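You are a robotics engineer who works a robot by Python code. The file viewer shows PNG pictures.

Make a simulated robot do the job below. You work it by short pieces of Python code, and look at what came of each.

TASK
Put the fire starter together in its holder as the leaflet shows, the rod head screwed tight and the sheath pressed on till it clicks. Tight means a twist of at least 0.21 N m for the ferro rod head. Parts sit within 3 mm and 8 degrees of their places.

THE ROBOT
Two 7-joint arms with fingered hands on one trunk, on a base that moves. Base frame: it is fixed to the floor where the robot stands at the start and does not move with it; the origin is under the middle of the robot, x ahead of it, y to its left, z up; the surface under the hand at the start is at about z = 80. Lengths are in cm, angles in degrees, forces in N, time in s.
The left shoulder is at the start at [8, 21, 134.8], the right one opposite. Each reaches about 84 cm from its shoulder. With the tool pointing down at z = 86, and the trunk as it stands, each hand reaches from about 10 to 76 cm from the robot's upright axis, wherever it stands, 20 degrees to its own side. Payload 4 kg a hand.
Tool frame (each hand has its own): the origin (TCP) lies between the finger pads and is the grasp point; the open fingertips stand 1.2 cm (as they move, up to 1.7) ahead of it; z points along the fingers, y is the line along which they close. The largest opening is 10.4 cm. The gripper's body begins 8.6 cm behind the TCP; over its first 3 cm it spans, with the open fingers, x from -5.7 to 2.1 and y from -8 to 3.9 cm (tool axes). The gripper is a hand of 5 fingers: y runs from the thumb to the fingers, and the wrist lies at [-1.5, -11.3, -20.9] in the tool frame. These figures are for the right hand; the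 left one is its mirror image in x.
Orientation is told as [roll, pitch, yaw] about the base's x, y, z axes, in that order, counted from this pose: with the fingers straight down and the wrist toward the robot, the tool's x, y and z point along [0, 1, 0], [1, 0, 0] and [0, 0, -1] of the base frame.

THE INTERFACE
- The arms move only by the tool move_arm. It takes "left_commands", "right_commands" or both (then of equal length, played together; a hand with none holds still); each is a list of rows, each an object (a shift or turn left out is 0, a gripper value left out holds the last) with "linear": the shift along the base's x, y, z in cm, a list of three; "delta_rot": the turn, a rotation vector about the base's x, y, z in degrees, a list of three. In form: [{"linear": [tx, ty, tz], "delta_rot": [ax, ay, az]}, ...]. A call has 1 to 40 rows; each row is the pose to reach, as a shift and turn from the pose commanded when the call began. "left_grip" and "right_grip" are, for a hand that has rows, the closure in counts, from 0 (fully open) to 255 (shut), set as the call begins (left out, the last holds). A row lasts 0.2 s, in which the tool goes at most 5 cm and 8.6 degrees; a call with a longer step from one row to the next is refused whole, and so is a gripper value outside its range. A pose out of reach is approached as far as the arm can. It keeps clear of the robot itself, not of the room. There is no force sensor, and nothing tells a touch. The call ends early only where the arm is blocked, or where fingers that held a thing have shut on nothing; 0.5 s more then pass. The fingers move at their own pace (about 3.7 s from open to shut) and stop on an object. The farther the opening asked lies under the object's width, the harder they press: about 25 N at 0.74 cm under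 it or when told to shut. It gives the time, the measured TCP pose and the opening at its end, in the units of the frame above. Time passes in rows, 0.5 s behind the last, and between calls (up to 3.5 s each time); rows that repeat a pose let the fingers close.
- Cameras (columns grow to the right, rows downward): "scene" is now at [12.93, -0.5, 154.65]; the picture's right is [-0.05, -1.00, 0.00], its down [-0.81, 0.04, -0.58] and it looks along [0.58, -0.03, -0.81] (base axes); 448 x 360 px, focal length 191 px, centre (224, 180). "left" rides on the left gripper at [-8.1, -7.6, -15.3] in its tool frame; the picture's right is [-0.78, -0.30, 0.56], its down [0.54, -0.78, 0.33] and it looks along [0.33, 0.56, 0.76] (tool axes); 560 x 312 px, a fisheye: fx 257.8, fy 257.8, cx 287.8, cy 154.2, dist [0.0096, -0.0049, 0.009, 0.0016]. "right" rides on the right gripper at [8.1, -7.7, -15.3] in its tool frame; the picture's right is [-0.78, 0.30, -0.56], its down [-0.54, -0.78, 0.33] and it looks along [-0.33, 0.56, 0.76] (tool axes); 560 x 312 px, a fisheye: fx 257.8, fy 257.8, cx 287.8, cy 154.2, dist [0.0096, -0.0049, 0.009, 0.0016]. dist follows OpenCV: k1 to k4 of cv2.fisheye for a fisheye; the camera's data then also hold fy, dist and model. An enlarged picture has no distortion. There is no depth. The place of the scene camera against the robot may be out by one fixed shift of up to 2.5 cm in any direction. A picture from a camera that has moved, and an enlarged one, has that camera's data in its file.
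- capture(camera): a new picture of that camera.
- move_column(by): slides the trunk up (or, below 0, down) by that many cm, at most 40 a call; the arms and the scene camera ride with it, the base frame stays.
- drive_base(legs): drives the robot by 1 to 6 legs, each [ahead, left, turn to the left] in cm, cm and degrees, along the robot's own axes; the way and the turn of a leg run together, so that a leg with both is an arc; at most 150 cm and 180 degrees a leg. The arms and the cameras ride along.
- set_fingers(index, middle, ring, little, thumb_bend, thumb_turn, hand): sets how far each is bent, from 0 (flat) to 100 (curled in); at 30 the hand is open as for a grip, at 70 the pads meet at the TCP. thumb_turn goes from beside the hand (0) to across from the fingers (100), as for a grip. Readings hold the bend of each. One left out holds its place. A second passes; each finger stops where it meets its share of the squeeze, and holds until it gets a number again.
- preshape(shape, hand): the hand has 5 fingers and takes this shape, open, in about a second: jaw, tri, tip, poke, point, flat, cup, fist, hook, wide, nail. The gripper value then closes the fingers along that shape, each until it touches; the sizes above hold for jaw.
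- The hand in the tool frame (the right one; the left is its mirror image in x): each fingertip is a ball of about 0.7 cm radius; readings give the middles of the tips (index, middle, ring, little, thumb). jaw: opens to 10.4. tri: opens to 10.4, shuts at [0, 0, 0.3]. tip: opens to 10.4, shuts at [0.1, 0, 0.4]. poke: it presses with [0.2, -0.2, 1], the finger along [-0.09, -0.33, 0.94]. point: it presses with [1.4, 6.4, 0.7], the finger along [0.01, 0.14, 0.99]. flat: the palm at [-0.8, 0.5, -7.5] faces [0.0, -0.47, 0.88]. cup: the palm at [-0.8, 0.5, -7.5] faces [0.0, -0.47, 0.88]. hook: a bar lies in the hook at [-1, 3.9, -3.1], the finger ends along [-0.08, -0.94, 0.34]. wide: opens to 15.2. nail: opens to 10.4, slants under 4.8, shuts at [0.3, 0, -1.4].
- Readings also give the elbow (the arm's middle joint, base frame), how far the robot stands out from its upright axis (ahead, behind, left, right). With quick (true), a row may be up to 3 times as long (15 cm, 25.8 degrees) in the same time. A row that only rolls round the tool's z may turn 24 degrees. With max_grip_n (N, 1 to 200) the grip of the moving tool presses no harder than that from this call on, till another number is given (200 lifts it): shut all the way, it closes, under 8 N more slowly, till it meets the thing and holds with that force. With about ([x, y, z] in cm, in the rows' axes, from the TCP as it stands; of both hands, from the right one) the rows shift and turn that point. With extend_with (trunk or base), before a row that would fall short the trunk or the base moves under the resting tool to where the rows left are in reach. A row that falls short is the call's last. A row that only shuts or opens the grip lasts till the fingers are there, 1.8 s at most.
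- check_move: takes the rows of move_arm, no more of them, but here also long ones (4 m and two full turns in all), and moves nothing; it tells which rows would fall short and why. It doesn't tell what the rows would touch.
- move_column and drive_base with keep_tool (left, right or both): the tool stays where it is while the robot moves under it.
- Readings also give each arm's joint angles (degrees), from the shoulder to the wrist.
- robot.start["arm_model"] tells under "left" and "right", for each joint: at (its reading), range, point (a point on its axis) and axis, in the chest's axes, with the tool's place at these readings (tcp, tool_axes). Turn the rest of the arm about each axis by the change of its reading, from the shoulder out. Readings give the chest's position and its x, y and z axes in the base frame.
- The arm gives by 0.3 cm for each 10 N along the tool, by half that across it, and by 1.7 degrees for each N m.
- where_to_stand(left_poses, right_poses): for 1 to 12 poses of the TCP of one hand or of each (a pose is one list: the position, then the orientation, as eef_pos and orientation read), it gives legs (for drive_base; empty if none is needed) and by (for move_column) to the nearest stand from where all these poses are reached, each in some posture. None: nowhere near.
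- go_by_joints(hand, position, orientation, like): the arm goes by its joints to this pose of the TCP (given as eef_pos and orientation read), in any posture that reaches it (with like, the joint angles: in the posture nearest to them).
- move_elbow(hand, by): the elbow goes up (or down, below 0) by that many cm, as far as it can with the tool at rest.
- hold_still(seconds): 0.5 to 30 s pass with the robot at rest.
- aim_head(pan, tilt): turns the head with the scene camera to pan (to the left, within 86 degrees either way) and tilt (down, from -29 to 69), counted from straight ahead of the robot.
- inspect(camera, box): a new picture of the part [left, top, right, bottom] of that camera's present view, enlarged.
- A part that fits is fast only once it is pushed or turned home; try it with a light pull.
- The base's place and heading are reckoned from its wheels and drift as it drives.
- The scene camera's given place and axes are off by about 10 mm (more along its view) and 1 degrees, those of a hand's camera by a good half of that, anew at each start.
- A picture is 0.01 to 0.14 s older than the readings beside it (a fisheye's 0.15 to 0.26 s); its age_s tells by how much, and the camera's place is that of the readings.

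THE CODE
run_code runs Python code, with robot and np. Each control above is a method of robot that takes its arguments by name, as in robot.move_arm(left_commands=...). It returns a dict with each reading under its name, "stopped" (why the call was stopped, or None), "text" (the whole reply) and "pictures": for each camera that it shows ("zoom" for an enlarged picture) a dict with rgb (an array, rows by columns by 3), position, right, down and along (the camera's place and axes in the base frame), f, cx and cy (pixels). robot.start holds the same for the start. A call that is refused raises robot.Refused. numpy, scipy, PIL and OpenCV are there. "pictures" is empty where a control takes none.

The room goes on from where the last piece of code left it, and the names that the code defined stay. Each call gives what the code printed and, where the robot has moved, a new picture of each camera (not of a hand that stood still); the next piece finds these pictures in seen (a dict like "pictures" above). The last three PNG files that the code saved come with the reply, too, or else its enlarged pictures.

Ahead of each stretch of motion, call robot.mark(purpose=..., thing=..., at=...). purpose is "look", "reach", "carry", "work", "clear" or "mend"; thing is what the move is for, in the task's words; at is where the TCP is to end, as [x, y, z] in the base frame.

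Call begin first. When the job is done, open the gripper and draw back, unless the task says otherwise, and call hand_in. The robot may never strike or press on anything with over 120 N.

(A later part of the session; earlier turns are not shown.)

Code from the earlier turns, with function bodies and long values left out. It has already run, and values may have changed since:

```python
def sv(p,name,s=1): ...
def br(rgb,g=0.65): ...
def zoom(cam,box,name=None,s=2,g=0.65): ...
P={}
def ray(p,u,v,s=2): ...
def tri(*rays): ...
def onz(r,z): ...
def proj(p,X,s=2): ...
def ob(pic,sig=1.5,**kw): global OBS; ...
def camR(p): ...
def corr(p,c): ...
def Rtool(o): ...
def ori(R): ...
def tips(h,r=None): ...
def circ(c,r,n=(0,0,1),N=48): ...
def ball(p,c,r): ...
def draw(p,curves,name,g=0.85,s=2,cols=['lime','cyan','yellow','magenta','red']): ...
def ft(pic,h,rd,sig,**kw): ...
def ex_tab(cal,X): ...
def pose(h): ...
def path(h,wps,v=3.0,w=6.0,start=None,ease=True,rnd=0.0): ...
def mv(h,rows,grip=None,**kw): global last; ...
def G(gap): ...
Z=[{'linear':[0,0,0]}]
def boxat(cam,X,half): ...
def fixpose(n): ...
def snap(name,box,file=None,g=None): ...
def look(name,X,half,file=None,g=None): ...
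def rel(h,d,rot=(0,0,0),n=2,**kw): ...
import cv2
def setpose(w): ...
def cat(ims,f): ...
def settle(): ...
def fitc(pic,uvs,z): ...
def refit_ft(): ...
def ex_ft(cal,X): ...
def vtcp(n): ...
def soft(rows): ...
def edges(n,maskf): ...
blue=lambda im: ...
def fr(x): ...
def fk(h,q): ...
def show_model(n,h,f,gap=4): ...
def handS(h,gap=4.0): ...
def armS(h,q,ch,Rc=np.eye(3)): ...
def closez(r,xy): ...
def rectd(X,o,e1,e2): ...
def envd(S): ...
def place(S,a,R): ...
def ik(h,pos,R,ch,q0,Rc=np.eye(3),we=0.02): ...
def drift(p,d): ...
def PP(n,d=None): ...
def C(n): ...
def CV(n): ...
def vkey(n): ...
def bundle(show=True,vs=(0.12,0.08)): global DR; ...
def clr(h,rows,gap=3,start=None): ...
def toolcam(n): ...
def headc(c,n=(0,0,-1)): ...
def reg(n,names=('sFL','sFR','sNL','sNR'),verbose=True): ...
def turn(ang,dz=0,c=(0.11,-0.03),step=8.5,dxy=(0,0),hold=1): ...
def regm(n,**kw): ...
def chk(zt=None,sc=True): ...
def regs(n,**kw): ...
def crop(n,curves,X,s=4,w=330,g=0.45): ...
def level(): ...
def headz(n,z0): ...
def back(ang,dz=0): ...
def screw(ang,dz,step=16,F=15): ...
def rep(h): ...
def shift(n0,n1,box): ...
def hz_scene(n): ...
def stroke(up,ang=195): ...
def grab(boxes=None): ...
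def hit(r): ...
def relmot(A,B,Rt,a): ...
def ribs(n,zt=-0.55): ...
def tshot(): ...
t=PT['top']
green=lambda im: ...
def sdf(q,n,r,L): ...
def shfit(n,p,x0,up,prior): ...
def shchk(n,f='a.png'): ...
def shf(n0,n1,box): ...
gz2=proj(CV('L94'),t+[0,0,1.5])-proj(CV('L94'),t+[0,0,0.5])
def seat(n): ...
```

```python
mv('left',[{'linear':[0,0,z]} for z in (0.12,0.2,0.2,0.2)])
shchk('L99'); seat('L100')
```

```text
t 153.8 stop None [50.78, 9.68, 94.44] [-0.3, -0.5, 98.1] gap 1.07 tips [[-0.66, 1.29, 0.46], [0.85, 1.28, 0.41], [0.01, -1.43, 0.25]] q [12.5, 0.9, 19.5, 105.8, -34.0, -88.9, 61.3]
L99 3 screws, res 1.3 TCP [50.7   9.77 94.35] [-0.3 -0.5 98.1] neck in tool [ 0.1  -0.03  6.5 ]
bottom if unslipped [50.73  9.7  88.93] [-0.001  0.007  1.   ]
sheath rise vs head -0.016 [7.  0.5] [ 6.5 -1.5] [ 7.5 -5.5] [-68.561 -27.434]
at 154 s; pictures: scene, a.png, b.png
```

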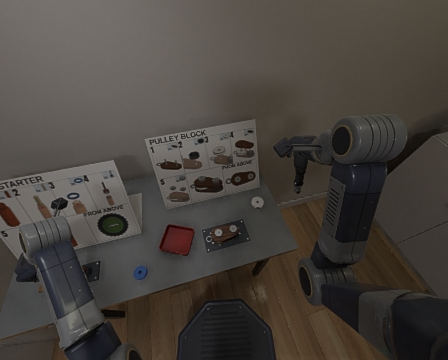

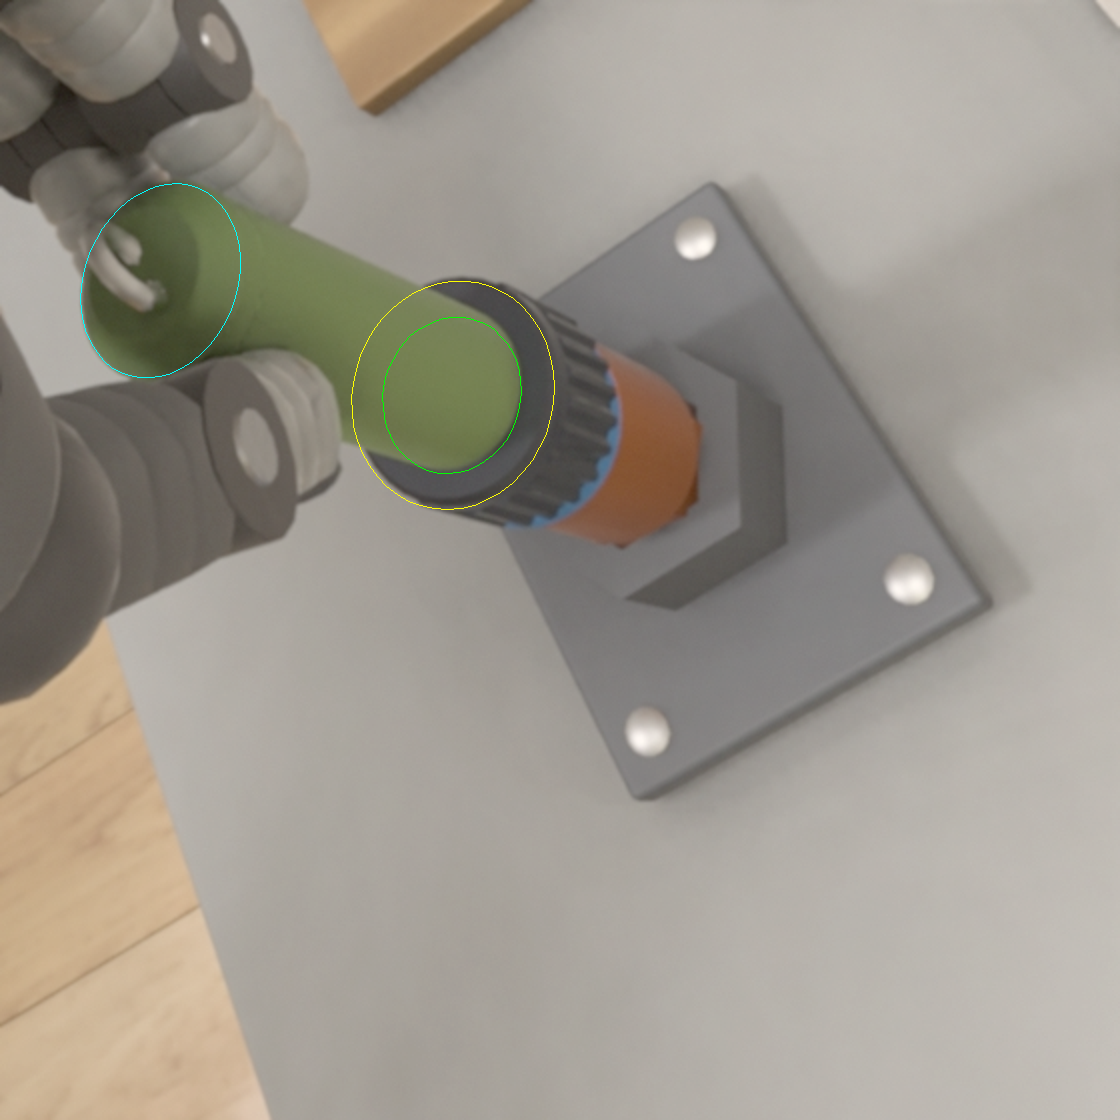

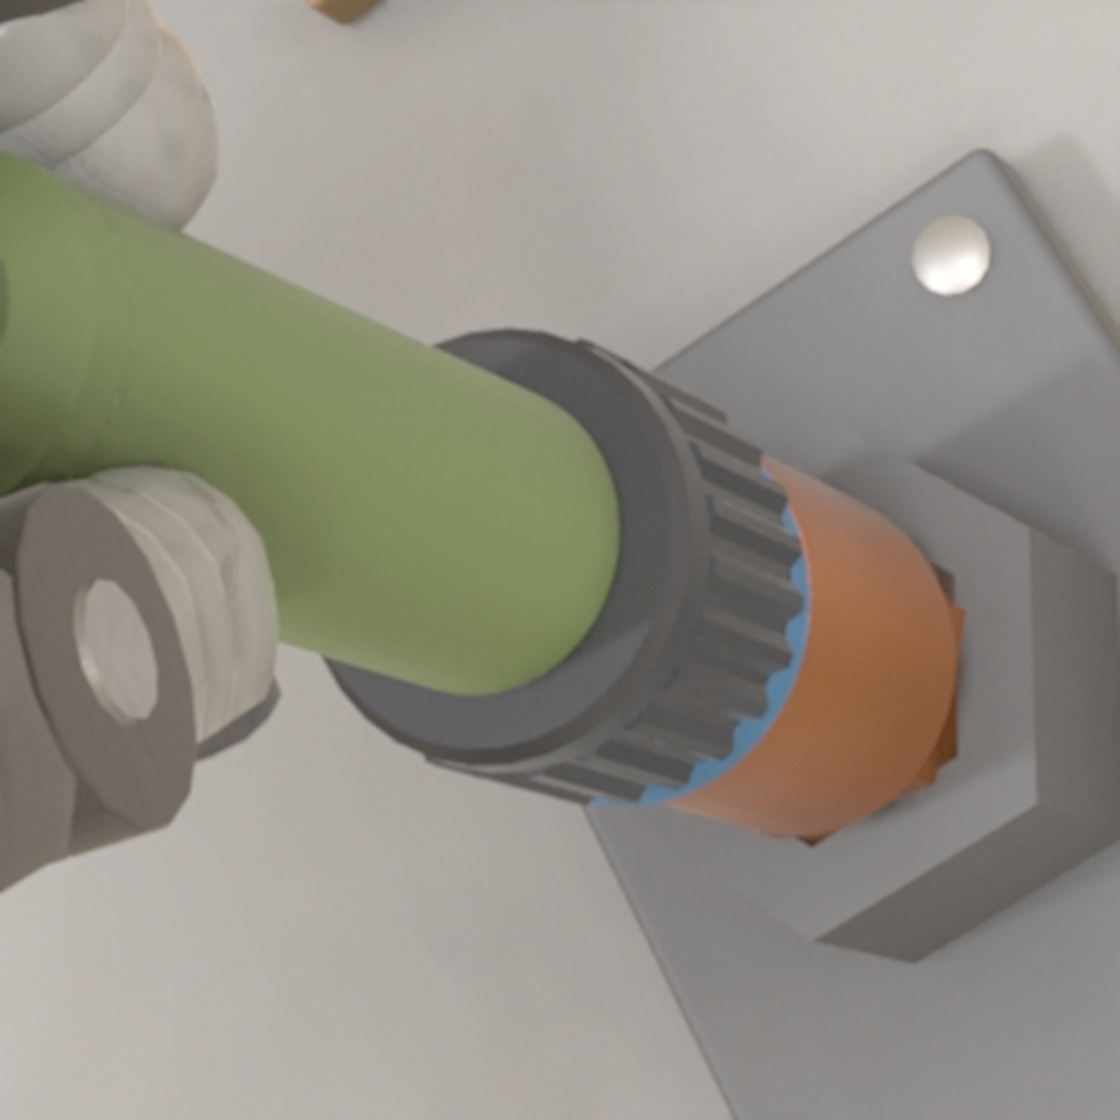

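```python
robot.mark(purpose='clear',thing='sheath',at=[58,-15,104])
mv('left',Z,grip=G(4.0)); shchk('L101','c.png')
a,R=pose('left')
rows=soft(path('left',[(a+[0,0,6],None),([58,-15,104],[0,0,20])],v=3,w=8,rnd=0.5))
print(clr('left',rows,10.4).min(0))
mv('left',rows,grip=0)
snap('S102',[40,238,105,290],'a.png',g=0.55); snap('S103',[0,110,300,350],'b.png')
```

```text
t 155.3 stop None [50.58, 9.64, 94.68] [-0.3, -0.8, 98.3] gap 4.03 tips [[-0.96, 2.72, 0.34], [0.82, 2.68, 0.46], [0.0, -2.83, 0.32]] q [12.6, 1.0, 19.6, 106.0, -34.0, -89.2, 60.9]
L101 3 screws, res 1.5 TCP [50.57  9.73 94.6 ] [-0.3 -0.8 98.3] neck in tool [-0.04 -0.04  6.75]
bottom if unslipped [50.59  9.68 89.18] [-0.001  0.002  1.   ]
[12.556 19.188 28.669 14.529]
t 158.7 stop None [57.92, -14.88, 103.86] [0.5, 0.1, 19.6] gap 9.89 tips [[-0.94, 5.88, 0.29], [0.79, 6.0, 0.38], [-0.01, -5.9, 0.25]] q [-5.6, -3.1, 1.4, 131.0, -14.3, -93.3, 18.5]
at 159 s; pictures: scene, left, c.png, a.png, b.png
```

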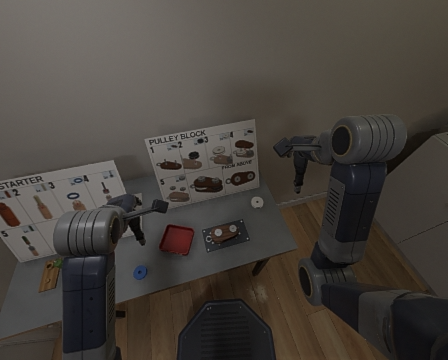

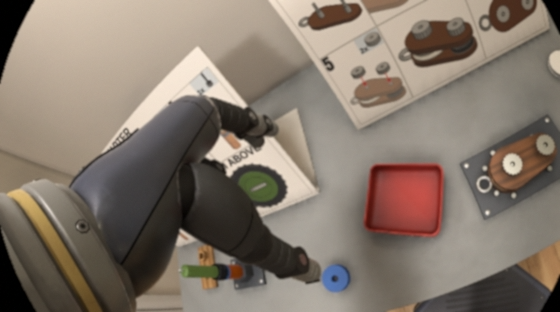

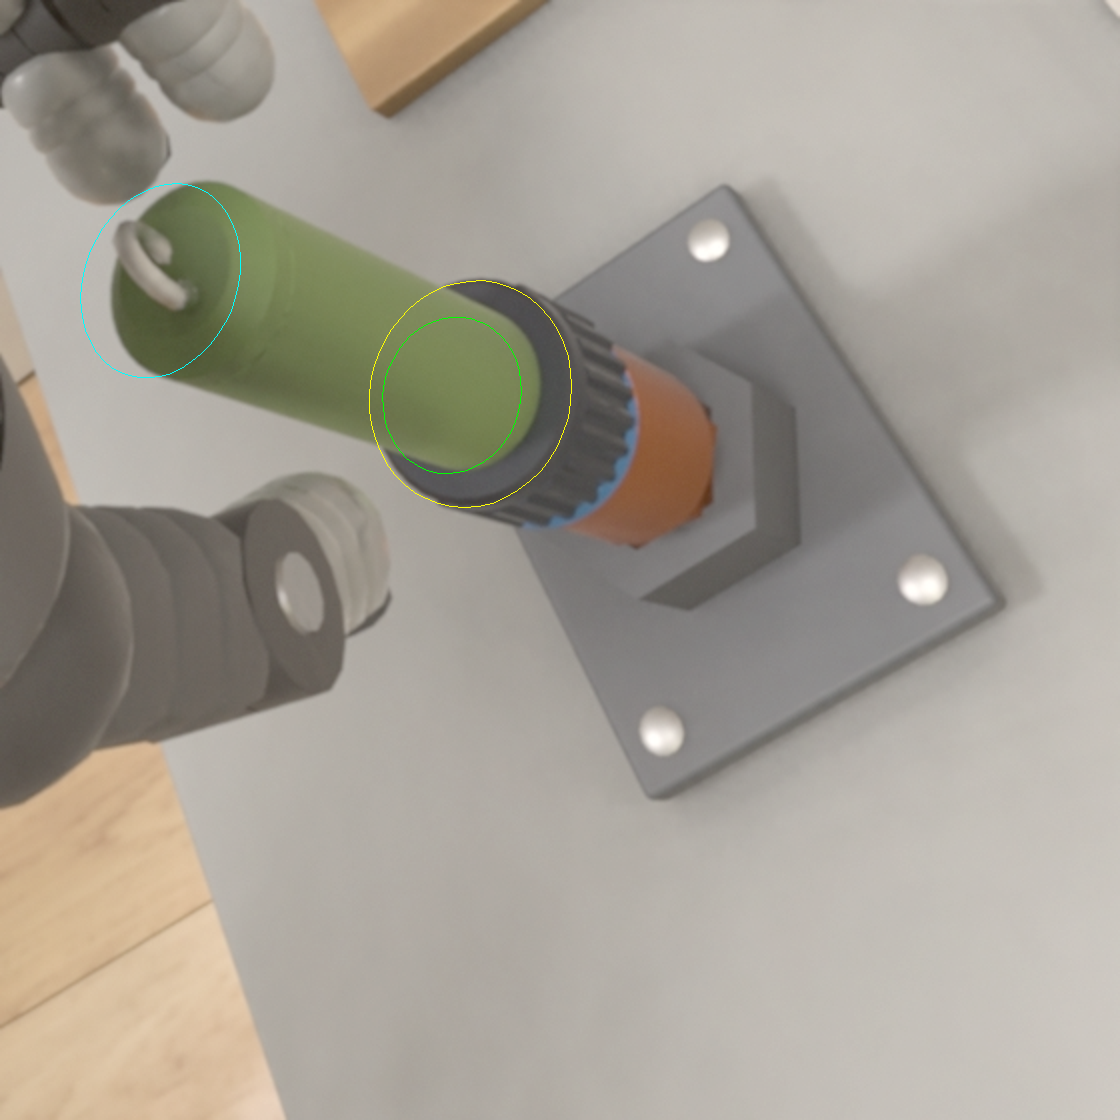

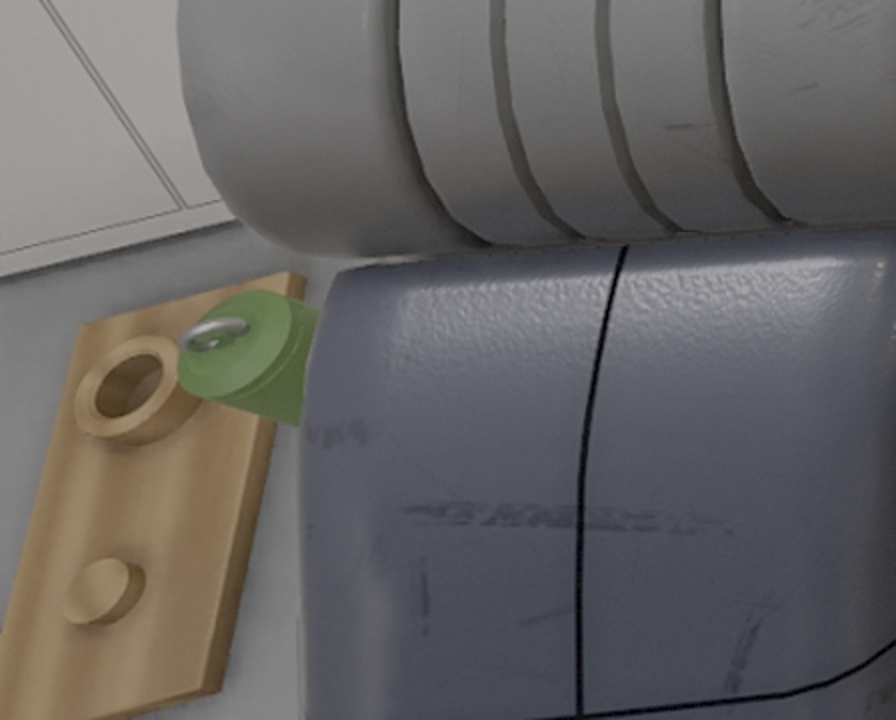

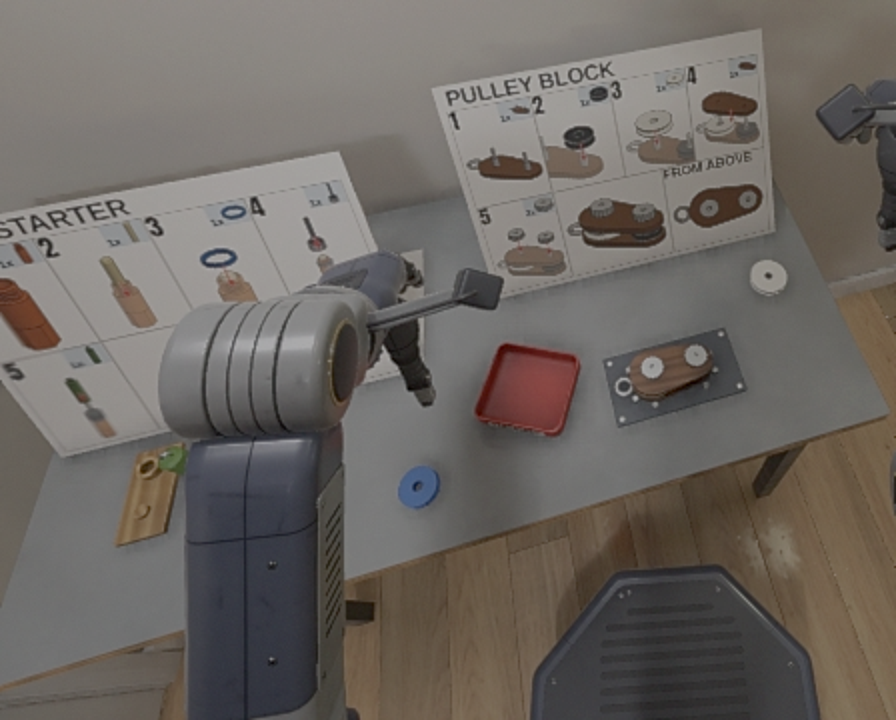

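```python
snap('L104',[172,240,275,305],'a.png',g=0.7); snap('L105',[200,252,245,292],'b.png',g=0.55)
```

```text
at 159 s; pictures: a.png, b.png
```

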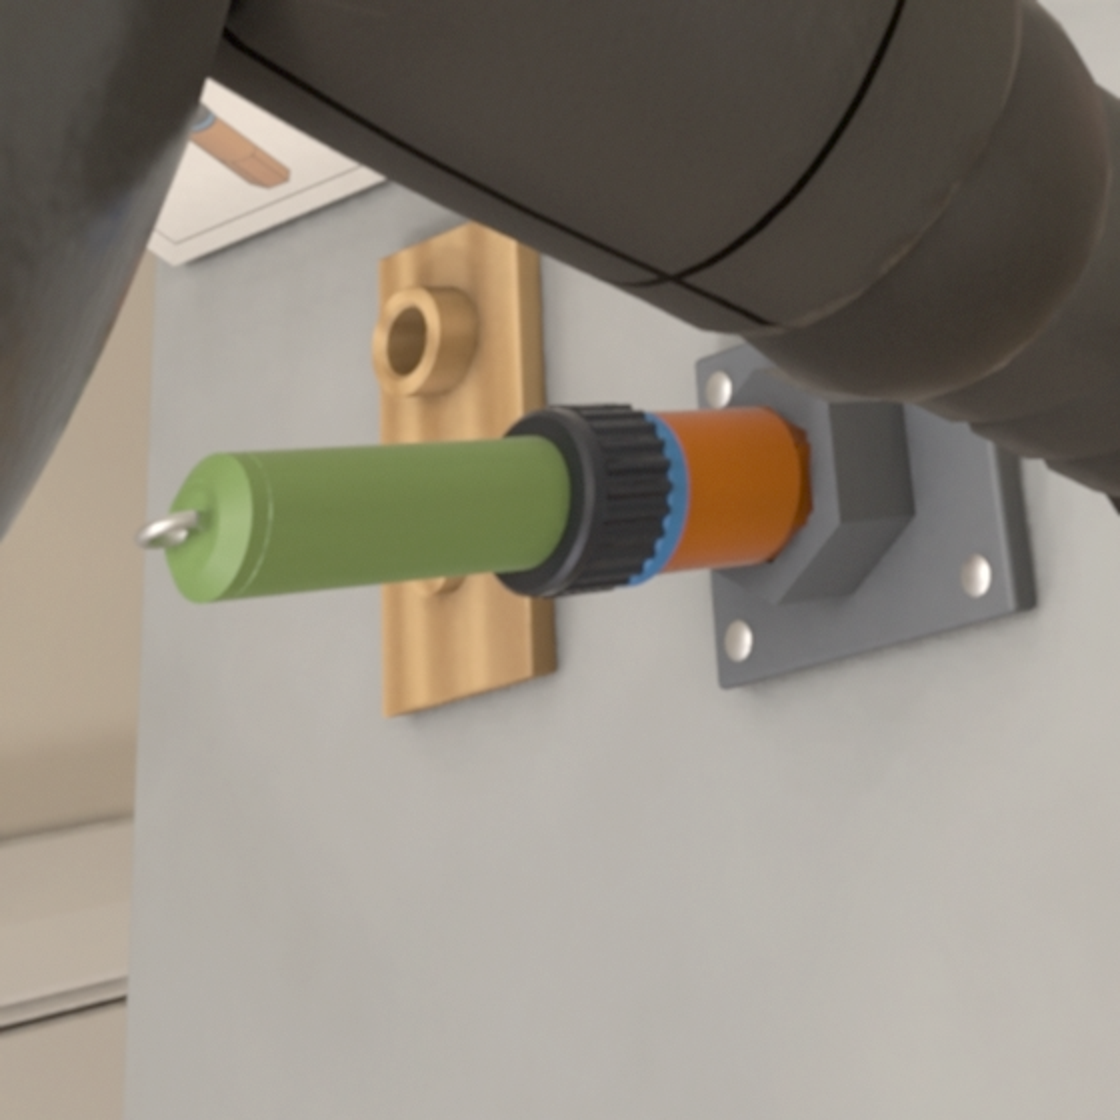

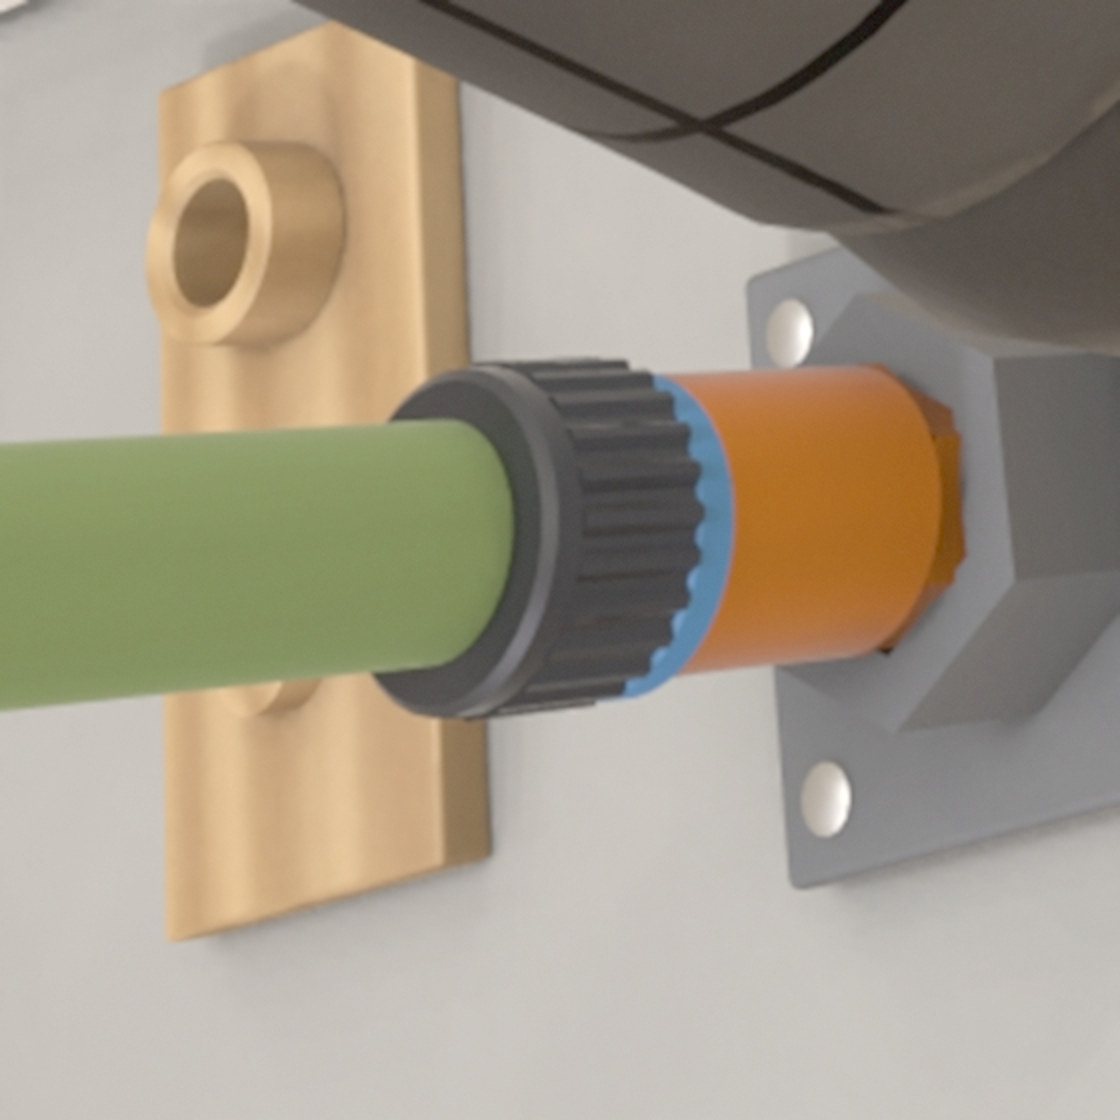

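Request:
hand_in()

```text
Handed in.
```

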